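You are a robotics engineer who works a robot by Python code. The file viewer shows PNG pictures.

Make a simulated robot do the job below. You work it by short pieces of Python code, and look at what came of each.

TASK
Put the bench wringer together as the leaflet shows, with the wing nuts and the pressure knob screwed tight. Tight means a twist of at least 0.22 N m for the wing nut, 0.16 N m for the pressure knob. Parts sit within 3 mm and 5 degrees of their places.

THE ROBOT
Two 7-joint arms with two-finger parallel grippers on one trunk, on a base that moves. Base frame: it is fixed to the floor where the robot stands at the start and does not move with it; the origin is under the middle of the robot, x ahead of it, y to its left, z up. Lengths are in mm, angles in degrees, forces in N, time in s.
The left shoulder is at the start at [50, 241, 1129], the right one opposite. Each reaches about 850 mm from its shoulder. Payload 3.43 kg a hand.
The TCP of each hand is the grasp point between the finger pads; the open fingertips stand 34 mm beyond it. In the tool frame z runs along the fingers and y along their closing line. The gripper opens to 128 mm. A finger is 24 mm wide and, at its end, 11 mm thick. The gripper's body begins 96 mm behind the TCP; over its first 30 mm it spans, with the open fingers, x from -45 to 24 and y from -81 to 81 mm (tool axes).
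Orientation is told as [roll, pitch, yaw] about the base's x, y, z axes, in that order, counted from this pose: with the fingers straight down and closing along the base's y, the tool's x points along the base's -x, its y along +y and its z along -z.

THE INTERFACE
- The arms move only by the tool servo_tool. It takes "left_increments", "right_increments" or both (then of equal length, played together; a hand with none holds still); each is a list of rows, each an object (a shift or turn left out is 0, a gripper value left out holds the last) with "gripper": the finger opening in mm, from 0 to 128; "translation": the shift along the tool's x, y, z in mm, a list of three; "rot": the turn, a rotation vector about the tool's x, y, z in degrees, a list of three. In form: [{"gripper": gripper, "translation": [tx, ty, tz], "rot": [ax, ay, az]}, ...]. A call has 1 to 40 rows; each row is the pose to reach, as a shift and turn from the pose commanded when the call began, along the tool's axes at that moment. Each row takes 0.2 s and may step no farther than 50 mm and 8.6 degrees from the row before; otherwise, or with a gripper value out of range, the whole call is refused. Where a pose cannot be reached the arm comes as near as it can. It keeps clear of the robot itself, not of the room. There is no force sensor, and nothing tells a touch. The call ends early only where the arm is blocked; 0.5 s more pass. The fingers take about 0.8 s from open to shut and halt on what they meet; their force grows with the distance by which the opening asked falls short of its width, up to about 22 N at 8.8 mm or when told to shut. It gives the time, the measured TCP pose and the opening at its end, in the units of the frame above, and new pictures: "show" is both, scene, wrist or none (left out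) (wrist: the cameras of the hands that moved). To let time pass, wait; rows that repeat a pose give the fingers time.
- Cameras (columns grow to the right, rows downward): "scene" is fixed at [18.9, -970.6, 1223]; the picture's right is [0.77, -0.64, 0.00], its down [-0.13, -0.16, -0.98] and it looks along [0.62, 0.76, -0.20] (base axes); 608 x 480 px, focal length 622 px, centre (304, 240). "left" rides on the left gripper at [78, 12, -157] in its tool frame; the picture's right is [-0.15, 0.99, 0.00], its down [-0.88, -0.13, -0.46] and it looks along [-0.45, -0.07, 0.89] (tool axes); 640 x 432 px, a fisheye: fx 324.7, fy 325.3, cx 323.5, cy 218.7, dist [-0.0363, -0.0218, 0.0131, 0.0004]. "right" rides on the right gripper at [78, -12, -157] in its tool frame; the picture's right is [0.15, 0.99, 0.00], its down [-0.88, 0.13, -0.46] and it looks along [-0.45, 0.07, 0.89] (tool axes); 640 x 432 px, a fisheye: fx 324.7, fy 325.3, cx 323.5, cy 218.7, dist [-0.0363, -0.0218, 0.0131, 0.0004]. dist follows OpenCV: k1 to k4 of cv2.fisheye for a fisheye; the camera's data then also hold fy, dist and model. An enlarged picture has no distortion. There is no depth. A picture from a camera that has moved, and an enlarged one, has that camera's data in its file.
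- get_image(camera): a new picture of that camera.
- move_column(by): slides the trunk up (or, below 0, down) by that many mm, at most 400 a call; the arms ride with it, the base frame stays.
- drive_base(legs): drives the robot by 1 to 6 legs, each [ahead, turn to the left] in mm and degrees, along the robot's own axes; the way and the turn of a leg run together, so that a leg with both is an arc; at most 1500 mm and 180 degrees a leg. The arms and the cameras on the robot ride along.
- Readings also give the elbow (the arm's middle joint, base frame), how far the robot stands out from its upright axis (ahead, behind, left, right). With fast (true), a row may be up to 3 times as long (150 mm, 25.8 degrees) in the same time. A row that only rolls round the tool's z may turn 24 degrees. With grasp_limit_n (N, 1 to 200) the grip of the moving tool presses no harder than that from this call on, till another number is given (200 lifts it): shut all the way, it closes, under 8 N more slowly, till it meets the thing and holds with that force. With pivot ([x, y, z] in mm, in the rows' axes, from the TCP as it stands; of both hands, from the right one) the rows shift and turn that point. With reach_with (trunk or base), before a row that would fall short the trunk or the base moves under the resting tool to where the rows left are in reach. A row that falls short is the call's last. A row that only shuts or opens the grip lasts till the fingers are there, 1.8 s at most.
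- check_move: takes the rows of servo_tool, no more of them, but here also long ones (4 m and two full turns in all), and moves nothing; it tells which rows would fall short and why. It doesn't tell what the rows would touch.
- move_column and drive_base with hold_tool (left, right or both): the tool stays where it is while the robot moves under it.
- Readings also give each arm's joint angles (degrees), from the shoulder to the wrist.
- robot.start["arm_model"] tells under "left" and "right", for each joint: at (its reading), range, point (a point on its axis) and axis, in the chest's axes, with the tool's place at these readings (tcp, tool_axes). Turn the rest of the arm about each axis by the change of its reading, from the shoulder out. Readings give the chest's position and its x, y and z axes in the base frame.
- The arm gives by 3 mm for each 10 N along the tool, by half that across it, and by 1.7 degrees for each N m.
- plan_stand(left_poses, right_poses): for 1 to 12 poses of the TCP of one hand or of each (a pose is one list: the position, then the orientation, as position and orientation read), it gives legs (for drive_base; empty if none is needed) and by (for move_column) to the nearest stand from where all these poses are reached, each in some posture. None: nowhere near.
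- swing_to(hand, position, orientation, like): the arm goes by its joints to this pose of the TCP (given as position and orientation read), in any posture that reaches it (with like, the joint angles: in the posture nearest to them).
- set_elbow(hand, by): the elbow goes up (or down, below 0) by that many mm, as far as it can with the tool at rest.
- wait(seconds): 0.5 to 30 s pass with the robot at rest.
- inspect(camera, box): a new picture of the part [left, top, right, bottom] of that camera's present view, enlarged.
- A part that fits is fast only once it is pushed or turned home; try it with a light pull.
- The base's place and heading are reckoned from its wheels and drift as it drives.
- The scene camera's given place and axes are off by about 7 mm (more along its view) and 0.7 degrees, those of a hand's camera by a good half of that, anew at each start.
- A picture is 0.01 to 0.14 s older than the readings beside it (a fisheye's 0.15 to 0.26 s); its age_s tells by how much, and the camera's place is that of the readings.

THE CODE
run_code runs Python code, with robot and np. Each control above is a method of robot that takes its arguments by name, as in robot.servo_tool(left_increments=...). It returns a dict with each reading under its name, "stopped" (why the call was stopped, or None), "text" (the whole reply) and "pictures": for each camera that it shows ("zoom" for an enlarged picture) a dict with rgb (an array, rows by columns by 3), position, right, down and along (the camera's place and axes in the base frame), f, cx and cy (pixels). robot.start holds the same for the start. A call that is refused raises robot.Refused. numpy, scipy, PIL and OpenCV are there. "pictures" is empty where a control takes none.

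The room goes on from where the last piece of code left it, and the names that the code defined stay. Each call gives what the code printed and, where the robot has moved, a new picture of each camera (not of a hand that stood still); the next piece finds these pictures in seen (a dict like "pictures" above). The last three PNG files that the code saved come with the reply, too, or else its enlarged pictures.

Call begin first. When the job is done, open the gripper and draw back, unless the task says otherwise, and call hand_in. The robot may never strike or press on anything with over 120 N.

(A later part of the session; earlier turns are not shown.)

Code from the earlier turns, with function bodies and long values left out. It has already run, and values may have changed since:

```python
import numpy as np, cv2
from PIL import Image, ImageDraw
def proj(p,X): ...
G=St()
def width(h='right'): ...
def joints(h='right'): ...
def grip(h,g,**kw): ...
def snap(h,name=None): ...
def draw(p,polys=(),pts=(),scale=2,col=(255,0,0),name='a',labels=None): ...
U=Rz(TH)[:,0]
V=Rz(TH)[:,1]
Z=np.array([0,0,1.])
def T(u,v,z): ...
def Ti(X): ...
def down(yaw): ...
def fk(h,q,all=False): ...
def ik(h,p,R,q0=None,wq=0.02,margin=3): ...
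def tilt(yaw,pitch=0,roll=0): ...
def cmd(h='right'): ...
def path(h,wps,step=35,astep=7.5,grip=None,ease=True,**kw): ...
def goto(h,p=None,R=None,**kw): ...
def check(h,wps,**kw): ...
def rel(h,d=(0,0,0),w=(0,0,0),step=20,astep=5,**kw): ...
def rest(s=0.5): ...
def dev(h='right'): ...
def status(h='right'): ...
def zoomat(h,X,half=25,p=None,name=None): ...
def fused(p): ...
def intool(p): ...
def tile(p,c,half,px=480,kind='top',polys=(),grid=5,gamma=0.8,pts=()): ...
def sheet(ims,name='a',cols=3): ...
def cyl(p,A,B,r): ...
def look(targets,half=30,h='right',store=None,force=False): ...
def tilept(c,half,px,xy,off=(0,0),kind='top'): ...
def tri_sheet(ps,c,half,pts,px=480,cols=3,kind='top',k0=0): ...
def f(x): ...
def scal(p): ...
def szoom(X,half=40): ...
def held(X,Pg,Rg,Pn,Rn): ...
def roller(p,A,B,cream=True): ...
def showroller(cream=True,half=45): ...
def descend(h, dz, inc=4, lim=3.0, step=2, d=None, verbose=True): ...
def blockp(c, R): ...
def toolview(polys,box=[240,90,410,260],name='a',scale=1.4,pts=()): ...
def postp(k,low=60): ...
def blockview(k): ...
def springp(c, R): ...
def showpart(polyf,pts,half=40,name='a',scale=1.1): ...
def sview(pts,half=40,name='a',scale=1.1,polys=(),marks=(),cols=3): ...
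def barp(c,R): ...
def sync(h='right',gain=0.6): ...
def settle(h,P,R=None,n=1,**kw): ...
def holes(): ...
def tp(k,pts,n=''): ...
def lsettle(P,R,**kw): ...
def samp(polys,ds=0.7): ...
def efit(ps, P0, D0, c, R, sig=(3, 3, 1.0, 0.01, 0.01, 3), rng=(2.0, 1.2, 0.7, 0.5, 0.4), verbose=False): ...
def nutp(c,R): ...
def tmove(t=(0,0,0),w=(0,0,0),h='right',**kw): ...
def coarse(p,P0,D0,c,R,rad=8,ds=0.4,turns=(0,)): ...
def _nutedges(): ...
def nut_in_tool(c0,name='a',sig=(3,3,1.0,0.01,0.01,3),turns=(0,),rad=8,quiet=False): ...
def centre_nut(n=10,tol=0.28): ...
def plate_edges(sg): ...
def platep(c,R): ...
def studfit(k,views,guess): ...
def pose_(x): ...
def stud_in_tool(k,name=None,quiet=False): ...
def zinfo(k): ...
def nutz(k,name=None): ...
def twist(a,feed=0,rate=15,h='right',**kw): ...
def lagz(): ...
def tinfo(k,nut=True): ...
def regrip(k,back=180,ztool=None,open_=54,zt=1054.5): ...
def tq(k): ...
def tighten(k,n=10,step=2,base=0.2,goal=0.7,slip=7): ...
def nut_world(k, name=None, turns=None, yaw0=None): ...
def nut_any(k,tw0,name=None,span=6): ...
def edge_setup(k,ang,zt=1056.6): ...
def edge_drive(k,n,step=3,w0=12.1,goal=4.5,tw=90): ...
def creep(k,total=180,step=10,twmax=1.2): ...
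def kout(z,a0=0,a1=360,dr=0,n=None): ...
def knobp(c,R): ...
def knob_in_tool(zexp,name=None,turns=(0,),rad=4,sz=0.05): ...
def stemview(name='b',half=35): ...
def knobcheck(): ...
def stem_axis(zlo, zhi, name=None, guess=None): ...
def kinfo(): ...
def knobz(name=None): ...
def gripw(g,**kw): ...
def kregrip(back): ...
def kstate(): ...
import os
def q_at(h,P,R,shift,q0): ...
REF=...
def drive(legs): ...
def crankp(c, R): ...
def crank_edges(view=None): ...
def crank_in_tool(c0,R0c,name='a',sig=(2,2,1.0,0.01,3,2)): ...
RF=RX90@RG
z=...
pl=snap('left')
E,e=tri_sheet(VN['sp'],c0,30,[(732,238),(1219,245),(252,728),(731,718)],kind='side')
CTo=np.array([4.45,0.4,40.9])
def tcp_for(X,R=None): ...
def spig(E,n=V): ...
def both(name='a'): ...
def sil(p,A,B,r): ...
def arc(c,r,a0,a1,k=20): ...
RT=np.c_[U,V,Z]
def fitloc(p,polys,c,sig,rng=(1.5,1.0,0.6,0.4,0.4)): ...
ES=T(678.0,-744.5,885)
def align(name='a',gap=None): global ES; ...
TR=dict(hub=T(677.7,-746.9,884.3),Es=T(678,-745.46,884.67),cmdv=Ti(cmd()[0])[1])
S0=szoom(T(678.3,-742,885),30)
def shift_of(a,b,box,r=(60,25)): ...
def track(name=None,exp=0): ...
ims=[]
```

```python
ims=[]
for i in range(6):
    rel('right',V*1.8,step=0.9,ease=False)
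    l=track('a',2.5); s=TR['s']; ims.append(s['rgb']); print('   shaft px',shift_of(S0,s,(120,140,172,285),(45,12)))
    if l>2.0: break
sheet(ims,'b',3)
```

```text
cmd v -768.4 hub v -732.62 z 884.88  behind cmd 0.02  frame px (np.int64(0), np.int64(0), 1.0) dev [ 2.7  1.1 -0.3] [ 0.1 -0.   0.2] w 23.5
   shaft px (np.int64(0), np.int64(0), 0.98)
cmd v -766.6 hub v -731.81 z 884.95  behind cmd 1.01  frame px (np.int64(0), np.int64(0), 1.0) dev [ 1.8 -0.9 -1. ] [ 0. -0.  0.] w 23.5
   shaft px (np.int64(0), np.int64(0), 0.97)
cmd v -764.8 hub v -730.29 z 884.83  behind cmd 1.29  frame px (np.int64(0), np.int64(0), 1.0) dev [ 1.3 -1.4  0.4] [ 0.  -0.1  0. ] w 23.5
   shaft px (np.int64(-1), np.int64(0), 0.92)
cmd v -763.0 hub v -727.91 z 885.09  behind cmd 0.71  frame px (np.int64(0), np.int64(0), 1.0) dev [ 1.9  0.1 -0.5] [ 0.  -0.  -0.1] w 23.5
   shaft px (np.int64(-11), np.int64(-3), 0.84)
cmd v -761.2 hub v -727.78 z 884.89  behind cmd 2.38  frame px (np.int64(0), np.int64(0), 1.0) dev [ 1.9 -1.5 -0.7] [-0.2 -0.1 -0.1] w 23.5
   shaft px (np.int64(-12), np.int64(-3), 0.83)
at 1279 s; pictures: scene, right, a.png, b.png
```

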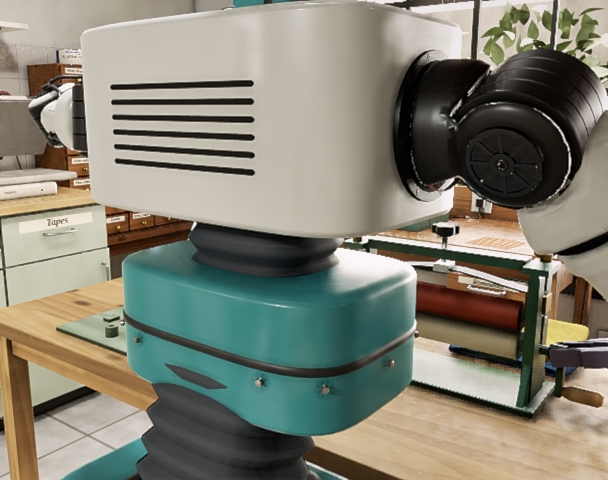

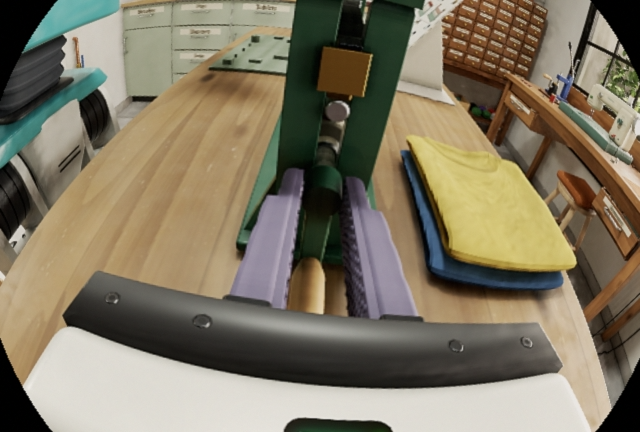

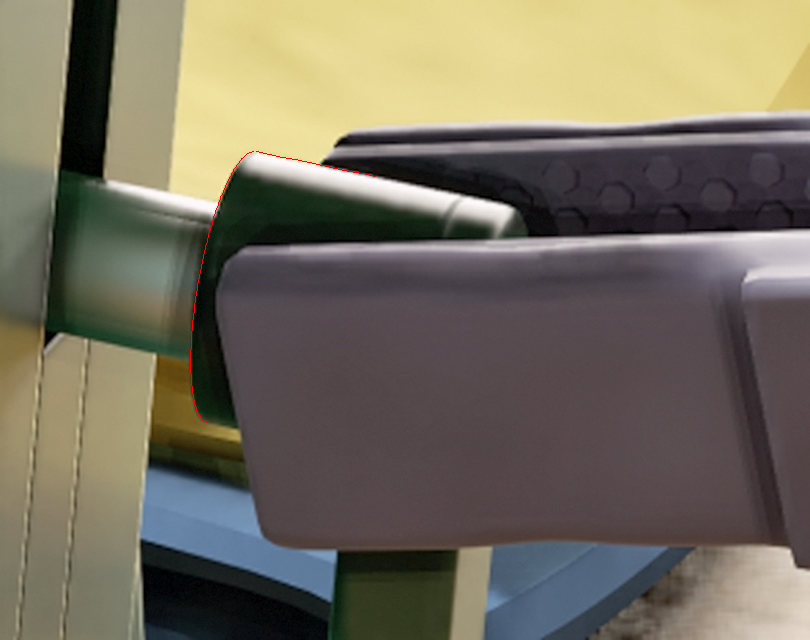

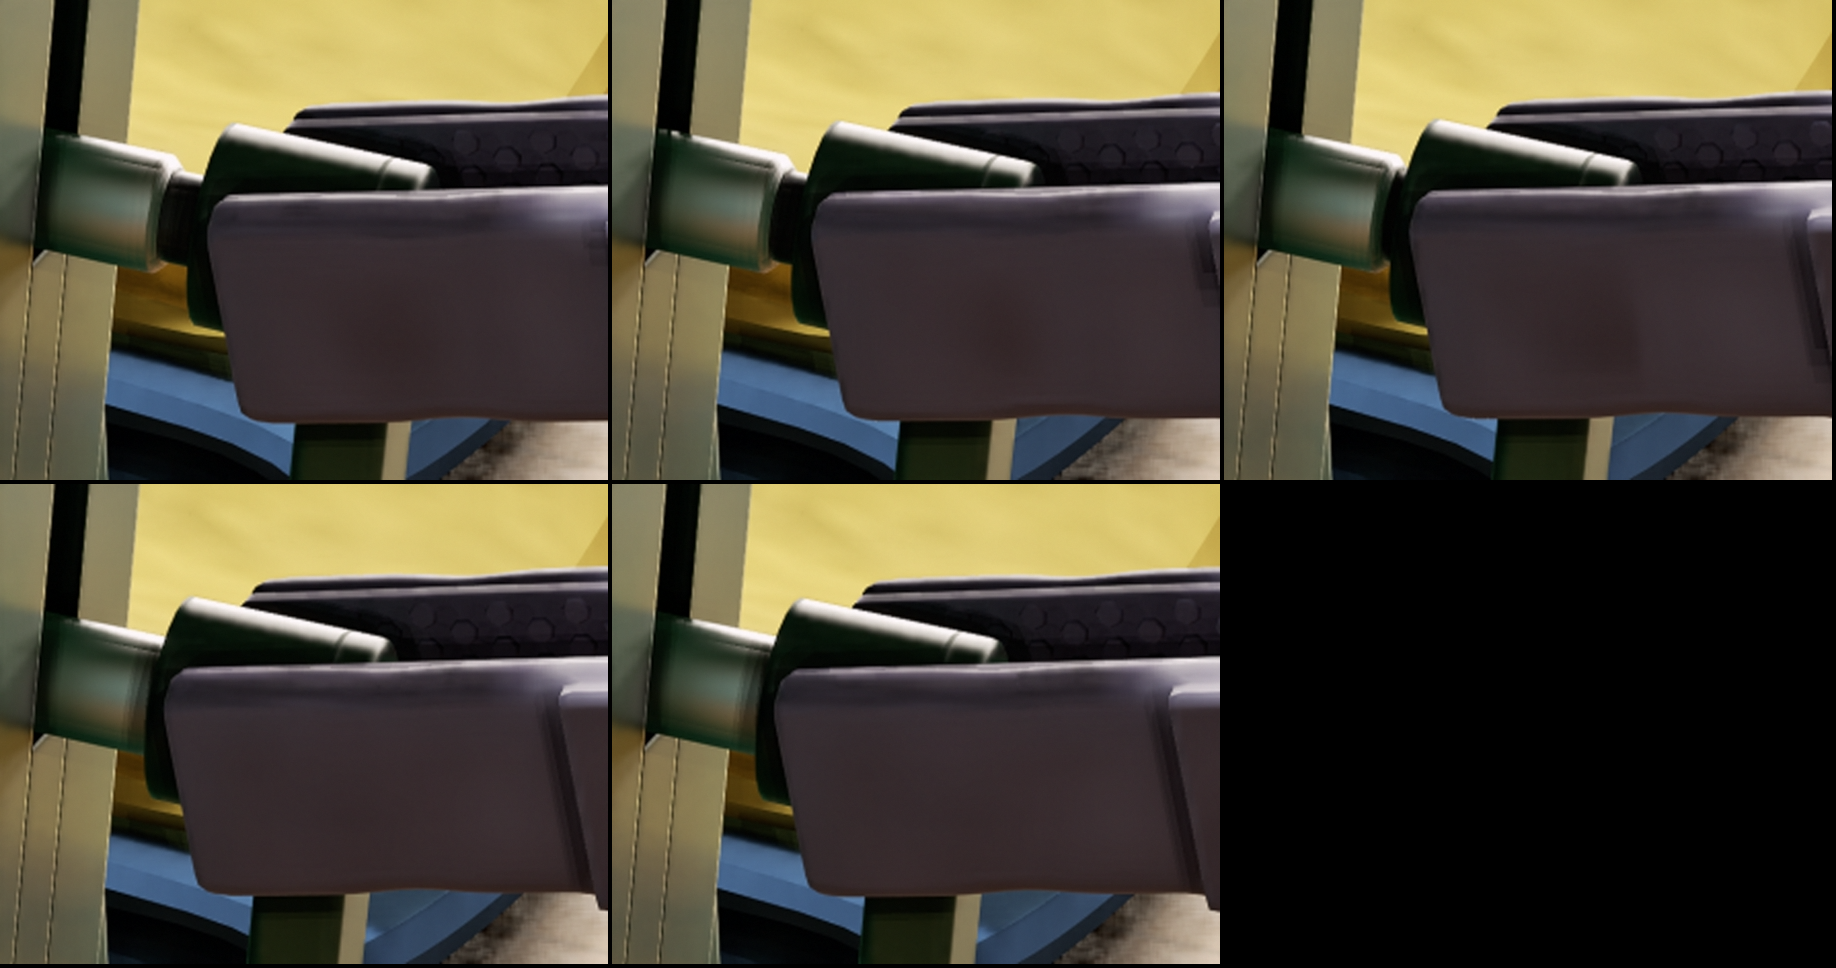

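```python
ims=[]
for i in range(4):
    rel('right',V*1.3,step=0.65,ease=False)
    l=track('a',2.5); s=TR['s']; ims.append(s['rgb']); fr=shift_of(S0,s,(35,5,150,110),(35,5))
    print('   shaft px',shift_of(S0,s,(100,135,150,275),(45,12)))
    if abs(fr[0])>=4: break
sheet(ims,'b',2)
```

```text
cmd v -759.9 hub v -727.80 z 884.83  behind cmd 3.70  frame px (np.int64(0), np.int64(0), 1.0) dev [ 2.  -2.8 -0.8] [-0.2 -0.1 -0.1] w 23.5
   shaft px (np.int64(-9), np.int64(-2), 0.94)
cmd v -758.6 hub v -727.79 z 884.83  behind cmd 4.99  frame px (np.int64(0), np.int64(0), 1.0) dev [ 2.  -4.1 -0.8] [-0.1 -0.1  0.1] w 23.5
   shaft px (np.int64(-9), np.int64(-2), 0.94)
cmd v -757.3 hub v -727.74 z 884.83  behind cmd 6.24  frame px (np.int64(0), np.int64(0), 1.0) dev [ 2.  -5.4 -0.8] [-0.2 -0.  -0.2] w 23.5
   shaft px (np.int64(-10), np.int64(-2), 0.94)
cmd v -756.0 hub v -727.69 z 884.83  behind cmd 7.49  frame px (np.int64(0), np.int64(-1), 1.0) dev [ 2.  -6.7 -0.8] [-0.2  0.  -0.1] w 23.5
   shaft px (np.int64(-10), np.int64(-2), 0.94)
at 1283 s; pictures: scene, a.png, b.png
```

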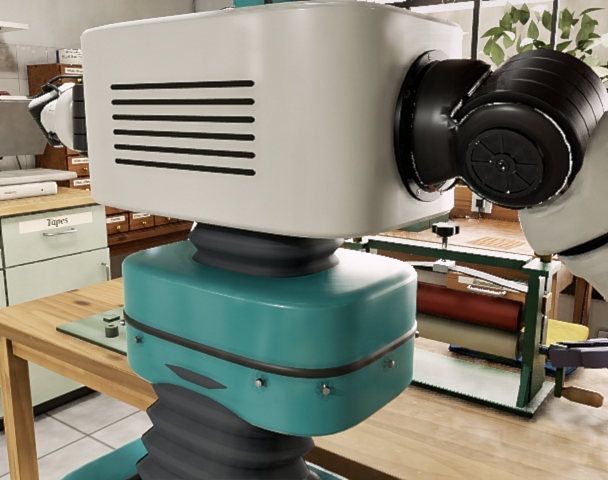

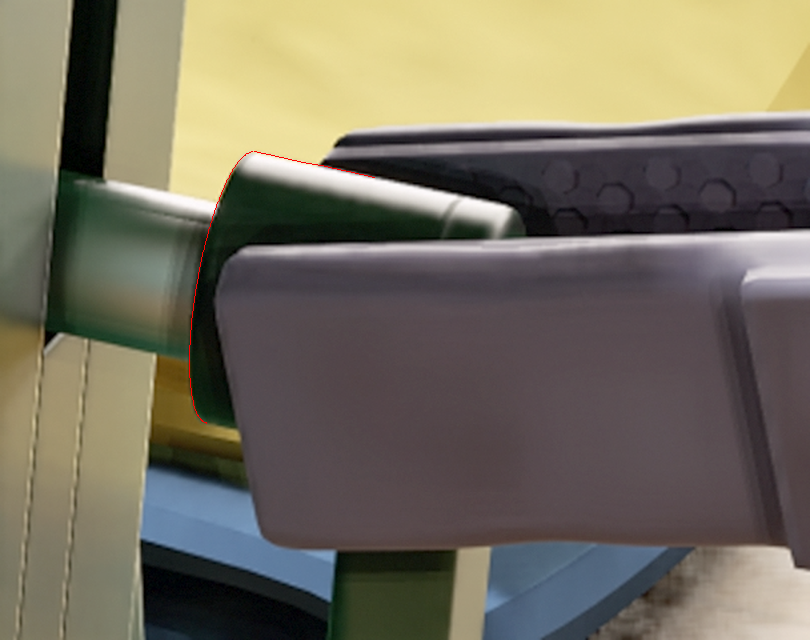

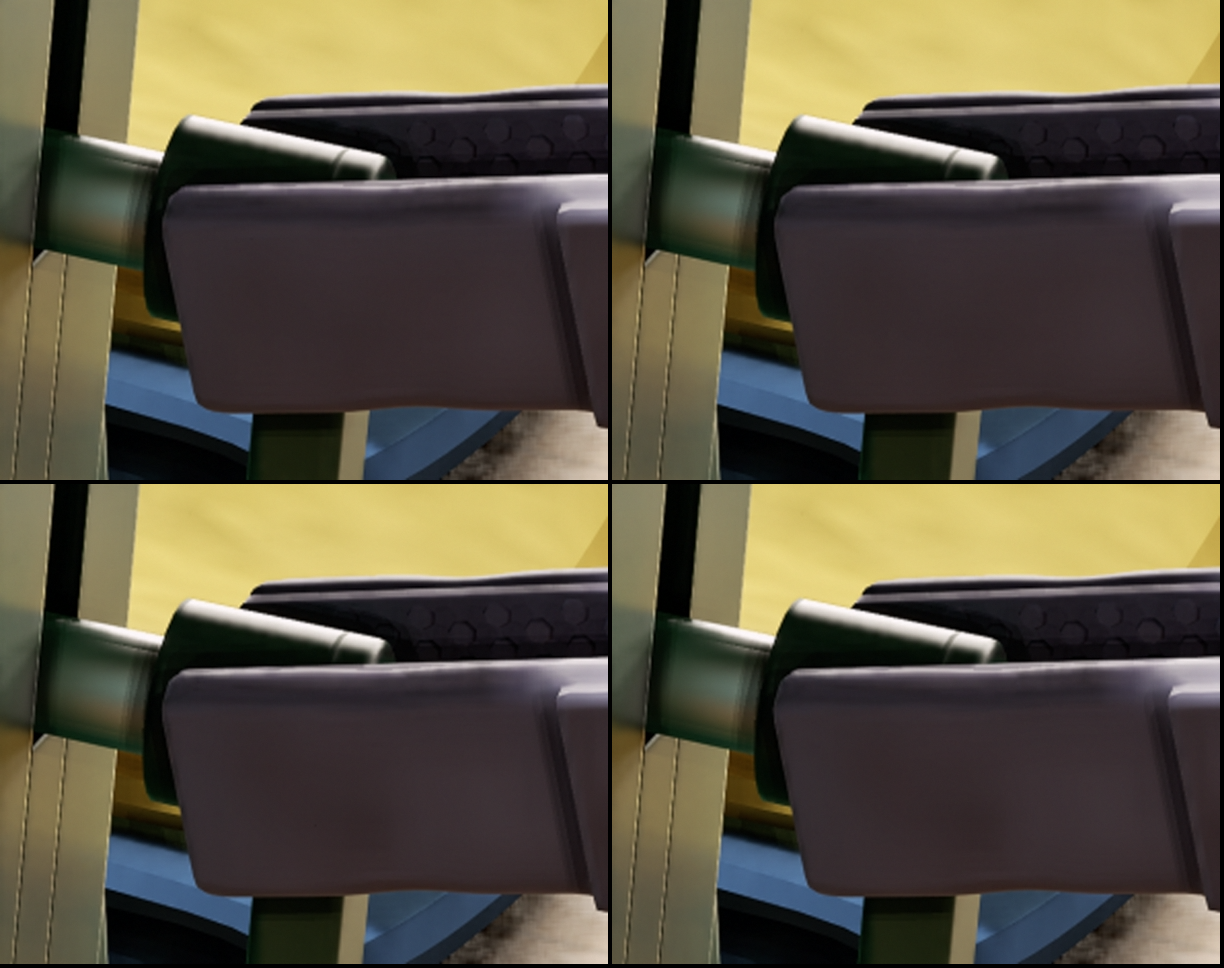

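```python
rel('right',-V*6.5,step=1.3,ease=False)
l=track(None,0); ims=[TR['s']['rgb']]
for i in range(6):
    rel('right',-V*1.2,step=0.6,ease=False)
    l=track('a',-2.5); s=TR['s']; ims.append(s['rgb'])
    print('   shaft px',shift_of(S0,s,(100,135,150,275),(45,12)))
    if l<-1.6: break
sheet(ims,'b',3)
```

```text
cmd v -762.5 hub v -727.66 z 884.82  behind cmd 0.96  frame px (np.int64(0), np.int64(-1), 1.0) dev [ 1.9 -0.1 -0.8] [-0.1 -0.1  0.1] w 23.5
cmd v -763.7 hub v -727.66 z 884.82  behind cmd -0.24  frame px (np.int64(0), np.int64(-1), 1.0) dev [ 2.   1.  -0.8] [ 0.  -0.1  0.1] w 23.5
   shaft px (np.int64(-9), np.int64(-2), 0.94)
cmd v -764.9 hub v -727.67 z 884.82  behind cmd -1.43  frame px (np.int64(0), np.int64(-1), 1.0) dev [ 2.   2.2 -0.9] [ 0.  -0.1  0.2] w 23.5
   shaft px (np.int64(-9), np.int64(-2), 0.94)
cmd v -766.1 hub v -727.69 z 884.82  behind cmd -2.61  frame px (np.int64(0), np.int64(-1), 1.0) dev [ 2.   3.4 -0.9] [ 0.1 -0.1 -0.1] w 23.5
   shaft px (np.int64(-9), np.int64(-2), 0.94)
at 1288 s; pictures: scene, a.png, b.png
```

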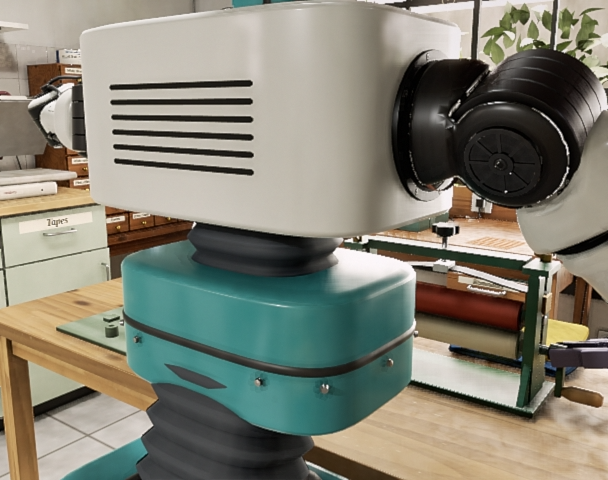

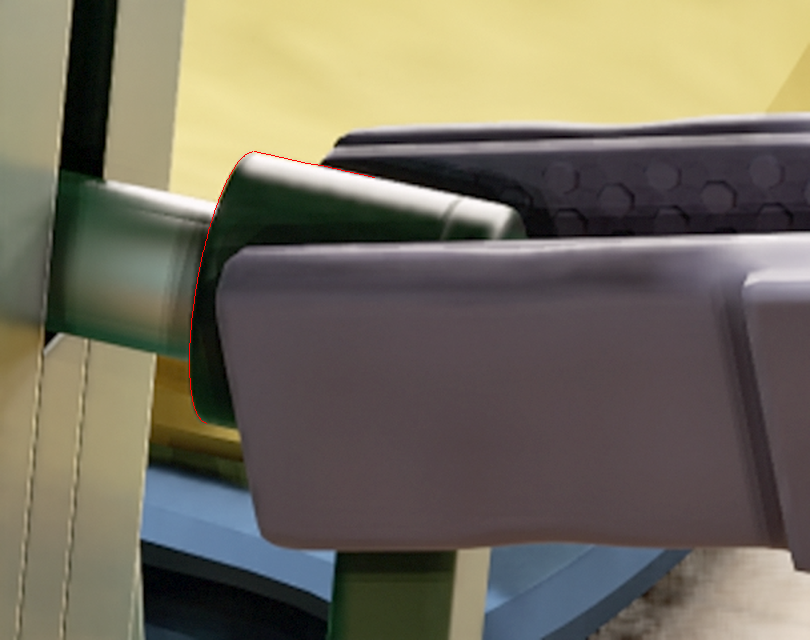

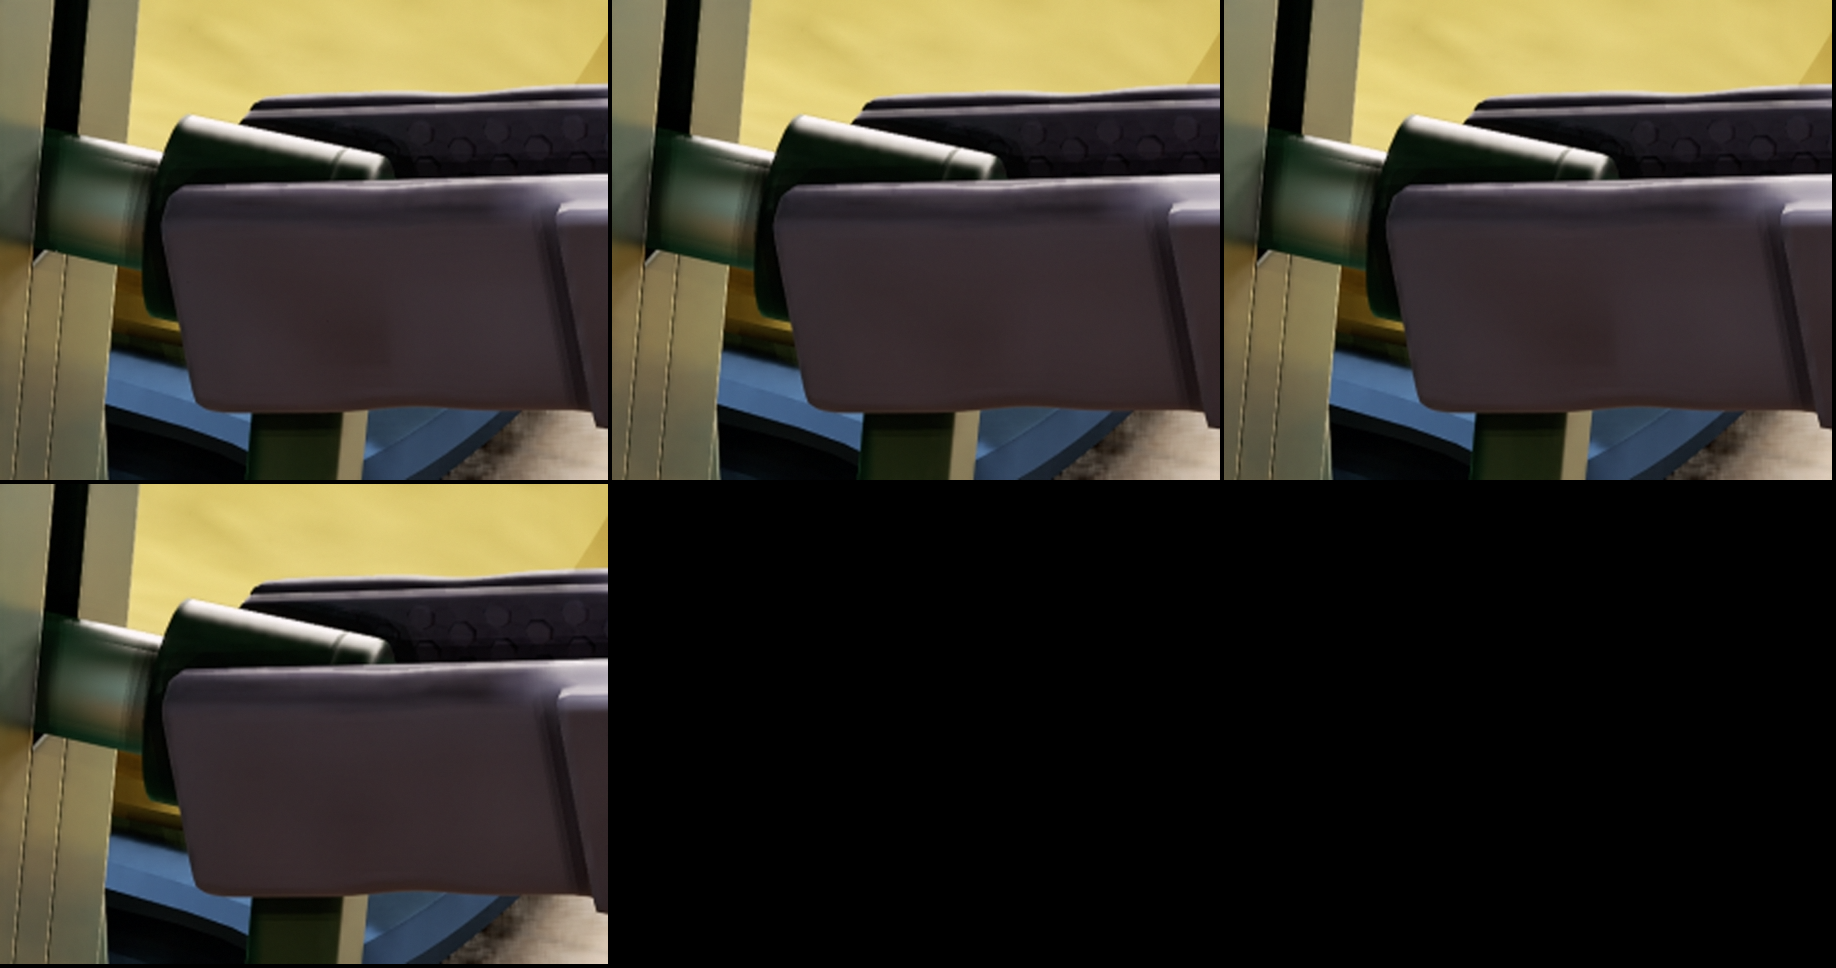

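```python
rel('right',V*2.8,step=1,ease=False); track(None,0)
RL=tilt(0,-15)
wl=[(T(520,-480,1130),tilt(30,0)),(T(520,-690,1080),tilt(0,-10)),(T(565,-712,975),RL)]
t=check('left',wl); print(t)
q=joints('left')
for P,R in wl:
    q,e=ik('left',P,R,q); print(q.round(0),round(e,1),[Ti(x).round(0) for x in fk('left',q,True)[2][3:]])
print('camera',Ti(wl[-1][0]+RL@np.array([78,12,-157])))
```

```text
cmd v -763.3 hub v -727.70 z 884.82  behind cmd 0.20  frame px (np.int64(0), np.int64(-1), 1.0) dev [ 2.   0.6 -0.9] [ 0.1 -0.1  0. ] w 23.5
every row is in reach
[101.  27. -68. 121. -67. 107. -49.] 0.0 [array([ 557., -197., 1272.]), array([ 558., -288., 1307.]), array([ 520., -480., 1366.]), array([ 520., -480., 1311.])]
[104. -12. -81.  95. -85.  98. -71.] 0.0 [array([ 564., -403., 1284.]), array([ 549., -499., 1296.]), array([ 479., -690., 1312.]), array([ 489., -690., 1258.])]
[ 96. -15. -95.  90. -99.  87. -73.] 0.0 [array([ 566., -420., 1237.]), array([ 559., -517., 1227.]), array([ 504., -712., 1203.]), array([ 518., -712., 1150.])]
camera [ 449.02 -700.   1106.46]
at 1290 s; pictures: scene, 2700_zoom.png
```

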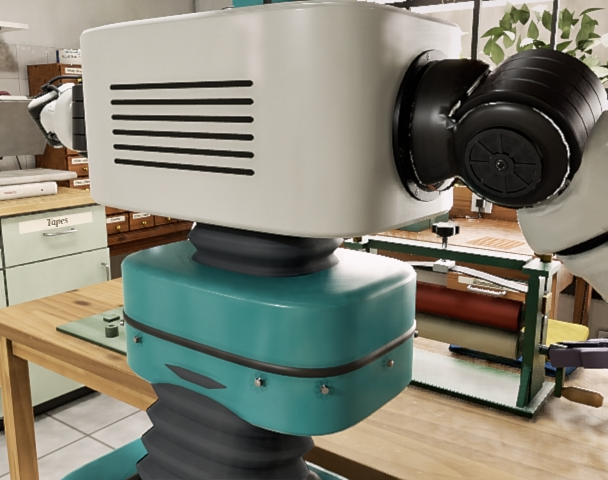

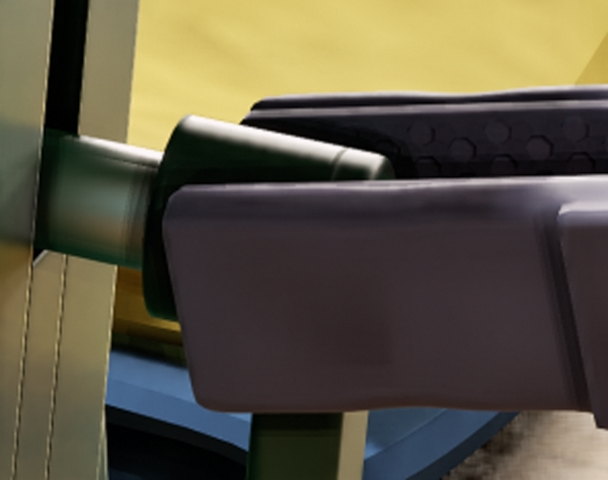

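```python
grip('right',28); grip('right',50); rest(0.5)
rel('right',-V*45+Z*10,step=8)
s=szoom(T(678.3,-742,885),30); print('hub px vs held',shift_of(TR['s'],s,(135,105,330,180),(30,10)))
wl[-1]=(T(575,-733,970),RL)
t=check('left',wl); print(t); assert 'every row' in t
path('left',wl[:2],step=30,astep=6); goto('left',*wl[2],step=20,grip=90); rest(0.5); status('left'); status()
pl=snap('left'); print('cam',Ti(pl['position']))
z=zoomat('left',T(689,-724,885),30,pl)
Image.fromarray((255*(z['rgb']/255.)**0.7).astype(np.uint8)).resize((1000,1000),Image.BICUBIC).save('a.png')
sheet([s['rgb']],'b')
```

```text
hub px vs held (np.int64(0), np.int64(-1), 0.78)
left hand would fall short: row 11 (row 11: the arm would meet the robot's body; short by 22.0 mm and 1.0 degrees; no clear posture reaches the last pose from here; it does with the tool turned by [-14.0, -3.0, -4.0] degrees about the base axes; with reach_with the robot looks for a place from which the rows are in reach)
Traceback (most recent call last):
  File "code154", line 5, in <module>
    t=check('left',wl); print(t); assert 'every row' in t
                                         ^^^^^^^^^^^^^^^^
AssertionError
at 1294 s; pictures: scene, right, 2707_zoom.png
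```

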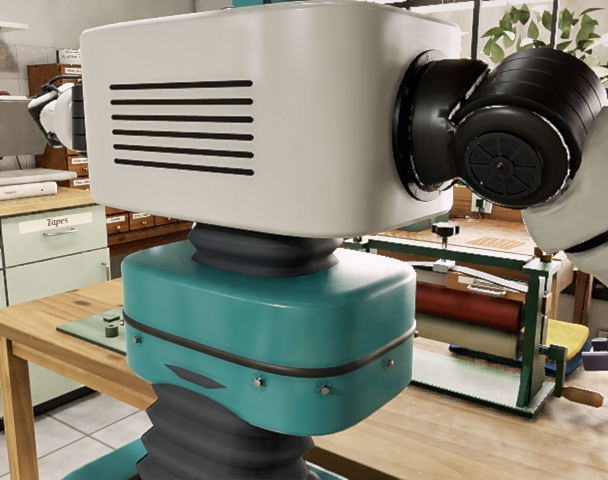

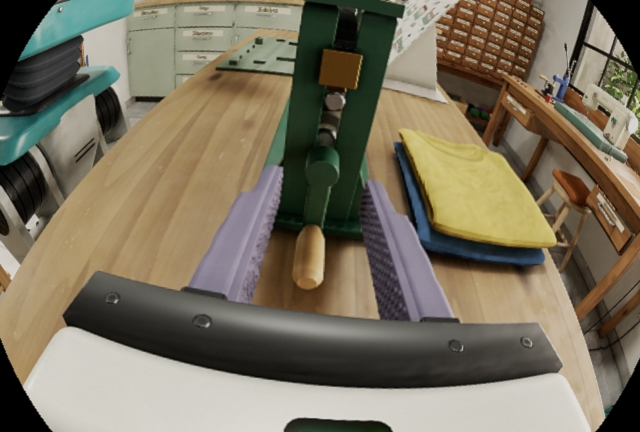

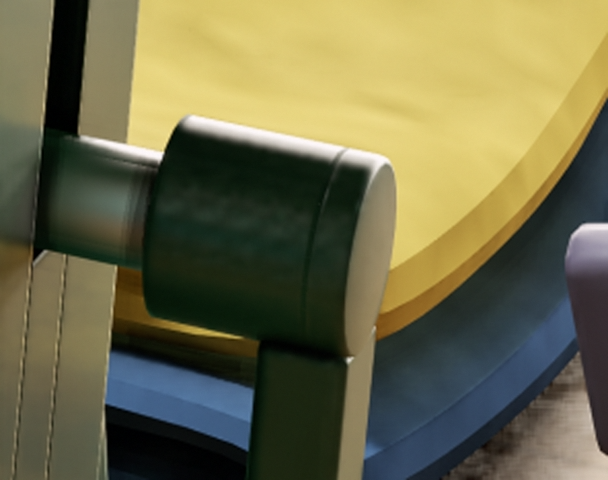

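```python
RL=down(45)
wl=[(T(520,-480,1130),tilt(55,0)),(T(540,-660,1090),RL),(T(560,-674,990),RL)]
t=check('left',wl); print(t); assert 'every row' in t
path('left',wl[:2],step=30,astep=6,grip=20); goto('left',*wl[2],step=20); rest(0.5); status('left'); status()
pl=snap('left'); print('cam',Ti(pl['position']))
z=zoomat('left',T(689,-724,885),30,pl)
Image.fromarray((255*(z['rgb']/255.)**0.7).astype(np.uint8)).resize((1000,1000),Image.BICUBIC).save('a.png')
sheet([tile(z,T(689,-724,885),25,px=900,grid=2.5)],'b')
```

```text
every row is in reach
left cmd [ 560. -674.  990.] [ 0.  0. 45.] dev [-1.  -2.4 -1.5] [ 0.   -0.14  0.1 ] w 20.1 q [94.9, -6.9, -91.8, 89.7, -85.2, 87.6, -37.3] elb [ 575. -374. 1236.] cz 1210.2 t 1299.4
right cmd [ 687.6 -808.3  901.2] [  0.  75. -90.] dev [1.  1.  1.3] [ 0.   -0.1   0.01] w 49.5 q [28.3, 37.6, -15.7, 60.3, 114.8, -96.5, 83.6] elb [ 396. -982.  998.] cz 1210.2 t 1299.4
cam [ 494.68 -724.5  1146.6 ]
at 1299 s; pictures: scene, left, a.png, b.png
```

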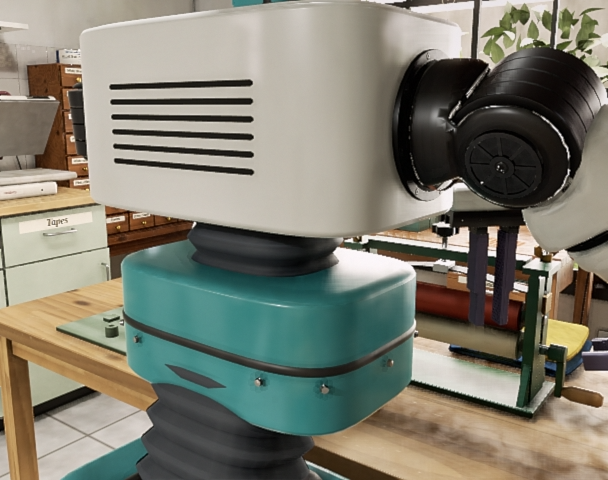

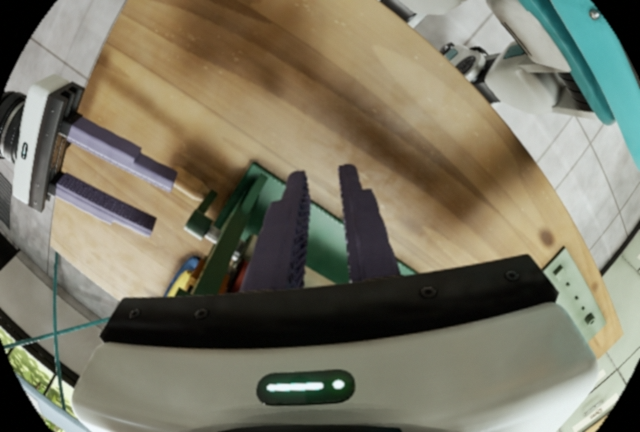

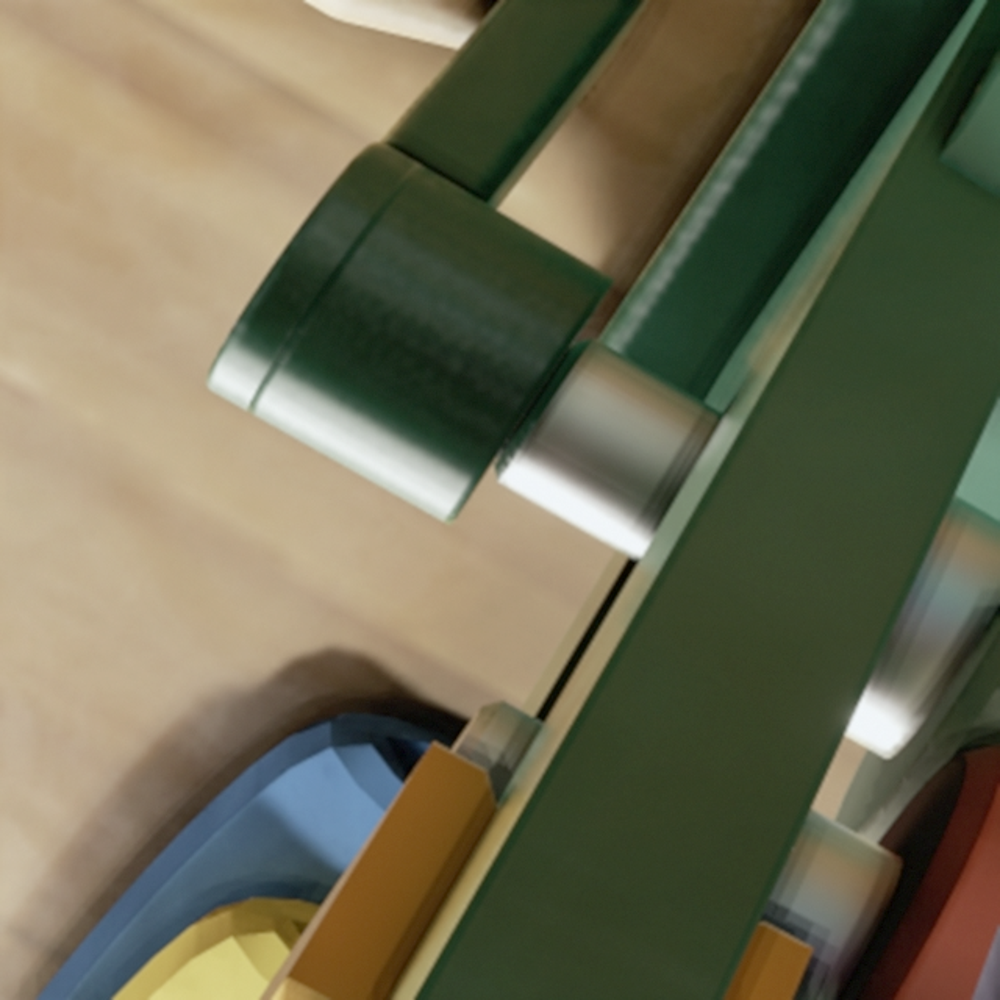

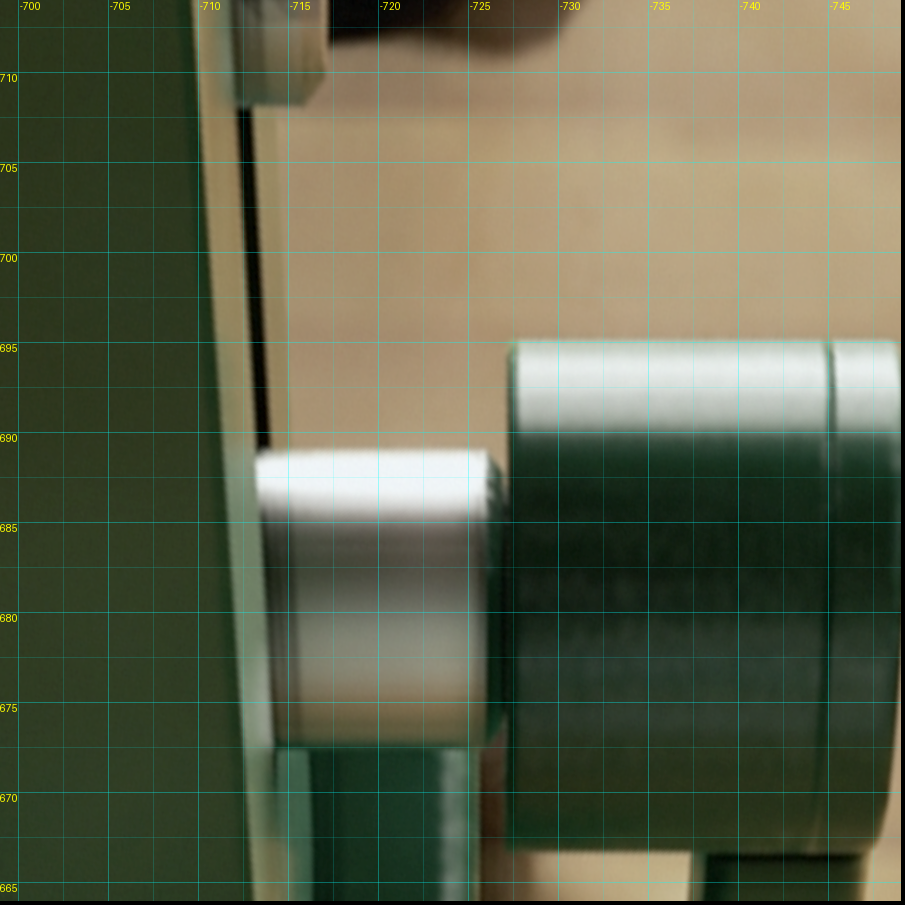

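```python
goto('right',T(660,-900,990),RF,step=20,grip=70)
LV={}
def lview(key,P,R,targets):
    t=check('left',[(P,R)])
    if 'every row' not in t: print(key,t); return
    goto('left',P,R,step=25,astep=6); rest(0.5); p=snap('left'); print(key,'cam',Ti(p['position']).round(0))
    LV[key]=[p]+[zoomat('left',X,h_,p) for X,h_ in targets]
lview('R',T(545,-650,1000),tilt(35,-10),[(T(680,-695,905),45),(T(680,-700,975),45)])
lview('M',T(560,-560,1010),tilt(10,-25),[(T(680,-556,1005),45)])
lview('L',T(565,-430,1000),tilt(0,-25),[(T(680,-420,905),45),(T(680,-415,975),45)])
ims=[]
for k,c_,i in [('L',T(685,-420,975),2),('M',T(685,-556,1005),1),('R',T(685,-695,975),2),('L',T(685,-420,905),1),('R',T(685,-695,905),1)]:
    if k in LV: ims.append(tile(LV[k][i],c_,50,px=600,kind='front',grid=0))
sheet(ims,'a',3)
```

```text
R cam [ 453. -701. 1140.]
M cam [ 423. -574. 1120.]
L left hand would fall short: row 3 (row 3: joint 4 at its end (1 is at the shoulder); short by 6.0 mm and 0.0 degrees; the last pose is in reach with the trunk moved by -50.0 mm; with reach_with the robot looks for a place from which the rows are in reach)
at 1306 s; pictures: scene, right, left, a.png
```

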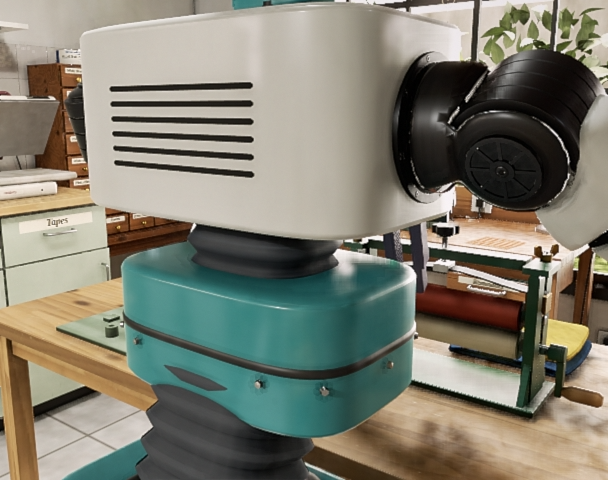

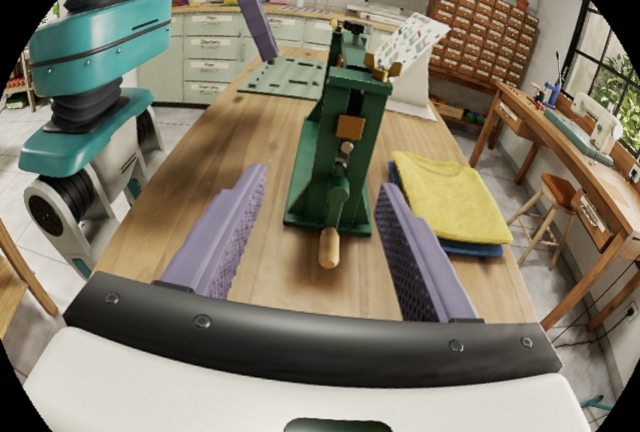

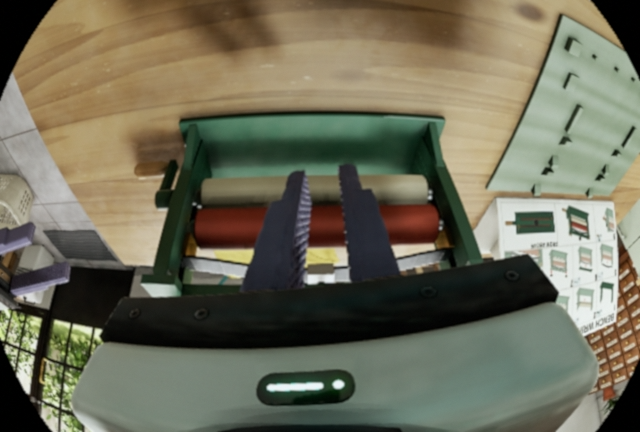

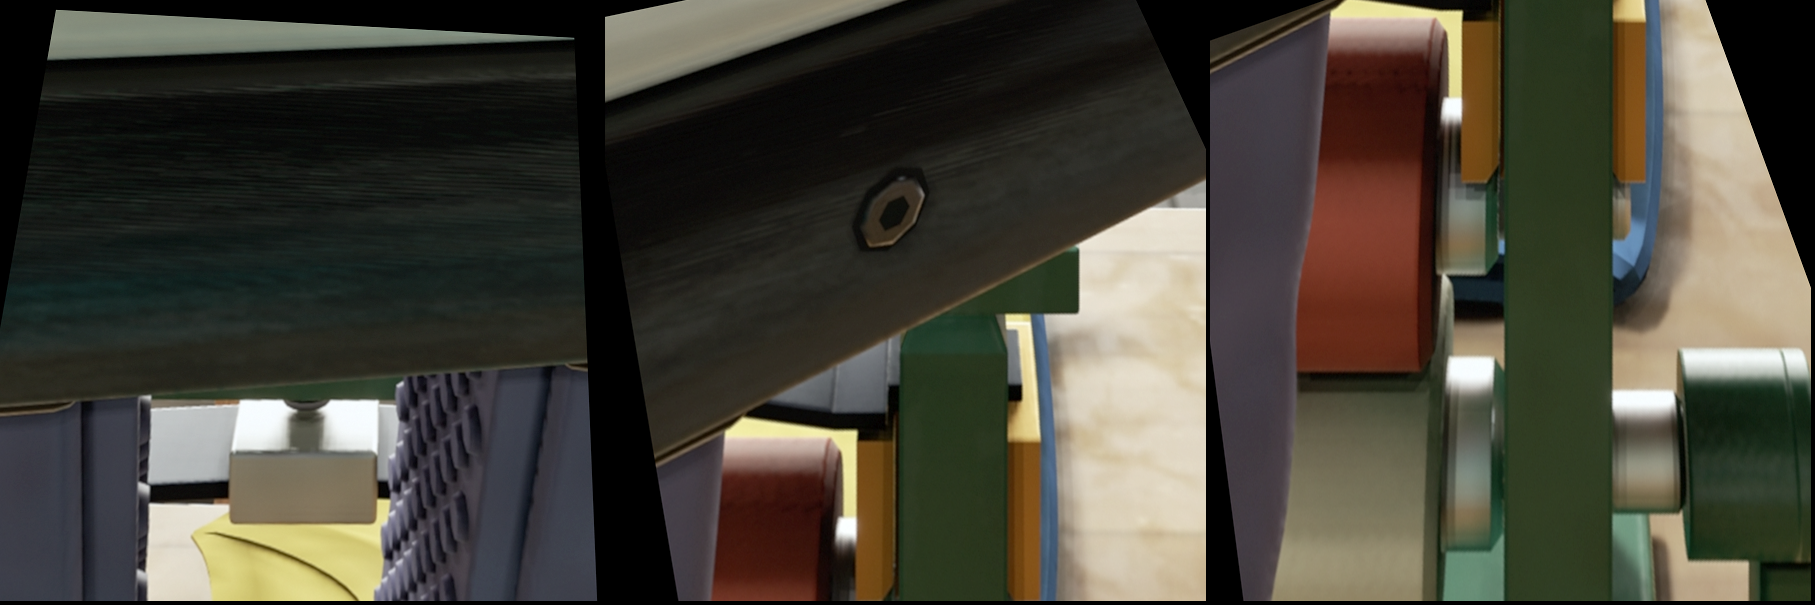

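```python
goto('left',T(550,-520,1060),tilt(10,-20),step=25,grip=110)
lview('L',T(600,-420,1110),tilt(10,-12),[(T(685,-415,905),50),(T(685,-415,1000),50),(T(685,-556,1020),50)])
ims=[]
if 'L' in LV:
    for i,c_ in [(1,T(685,-415,905)),(2,T(685,-415,995)),(3,T(685,-556,1015))]: ims.append(tile(LV['L'][i],c_,55,px=600,kind='front',grid=0))
    sheet(ims,'a',3)
NOW={k:szoom(X,40) for k,X in dict(br=T(620,-725,813),nr=T(698,-706.5,1025),kn=T(676,-561,1020)).items()}
sheet([REF[k]['rgb'] for k in NOW]+[NOW[k]['rgb'] for k in NOW],'b',3)
for k in NOW: print(k,shift_of(REF[k],NOW[k],(180,140,430,340),(20,20)))
```

```text
L cam [ 490. -430. 1247.]
br (np.int64(0), np.int64(0), 0.95)
nr (np.int64(0), np.int64(0), 0.99)
kn (np.int64(0), np.int64(0), 1.0)
at 1310 s; pictures: scene, left, a.png, b.png
```

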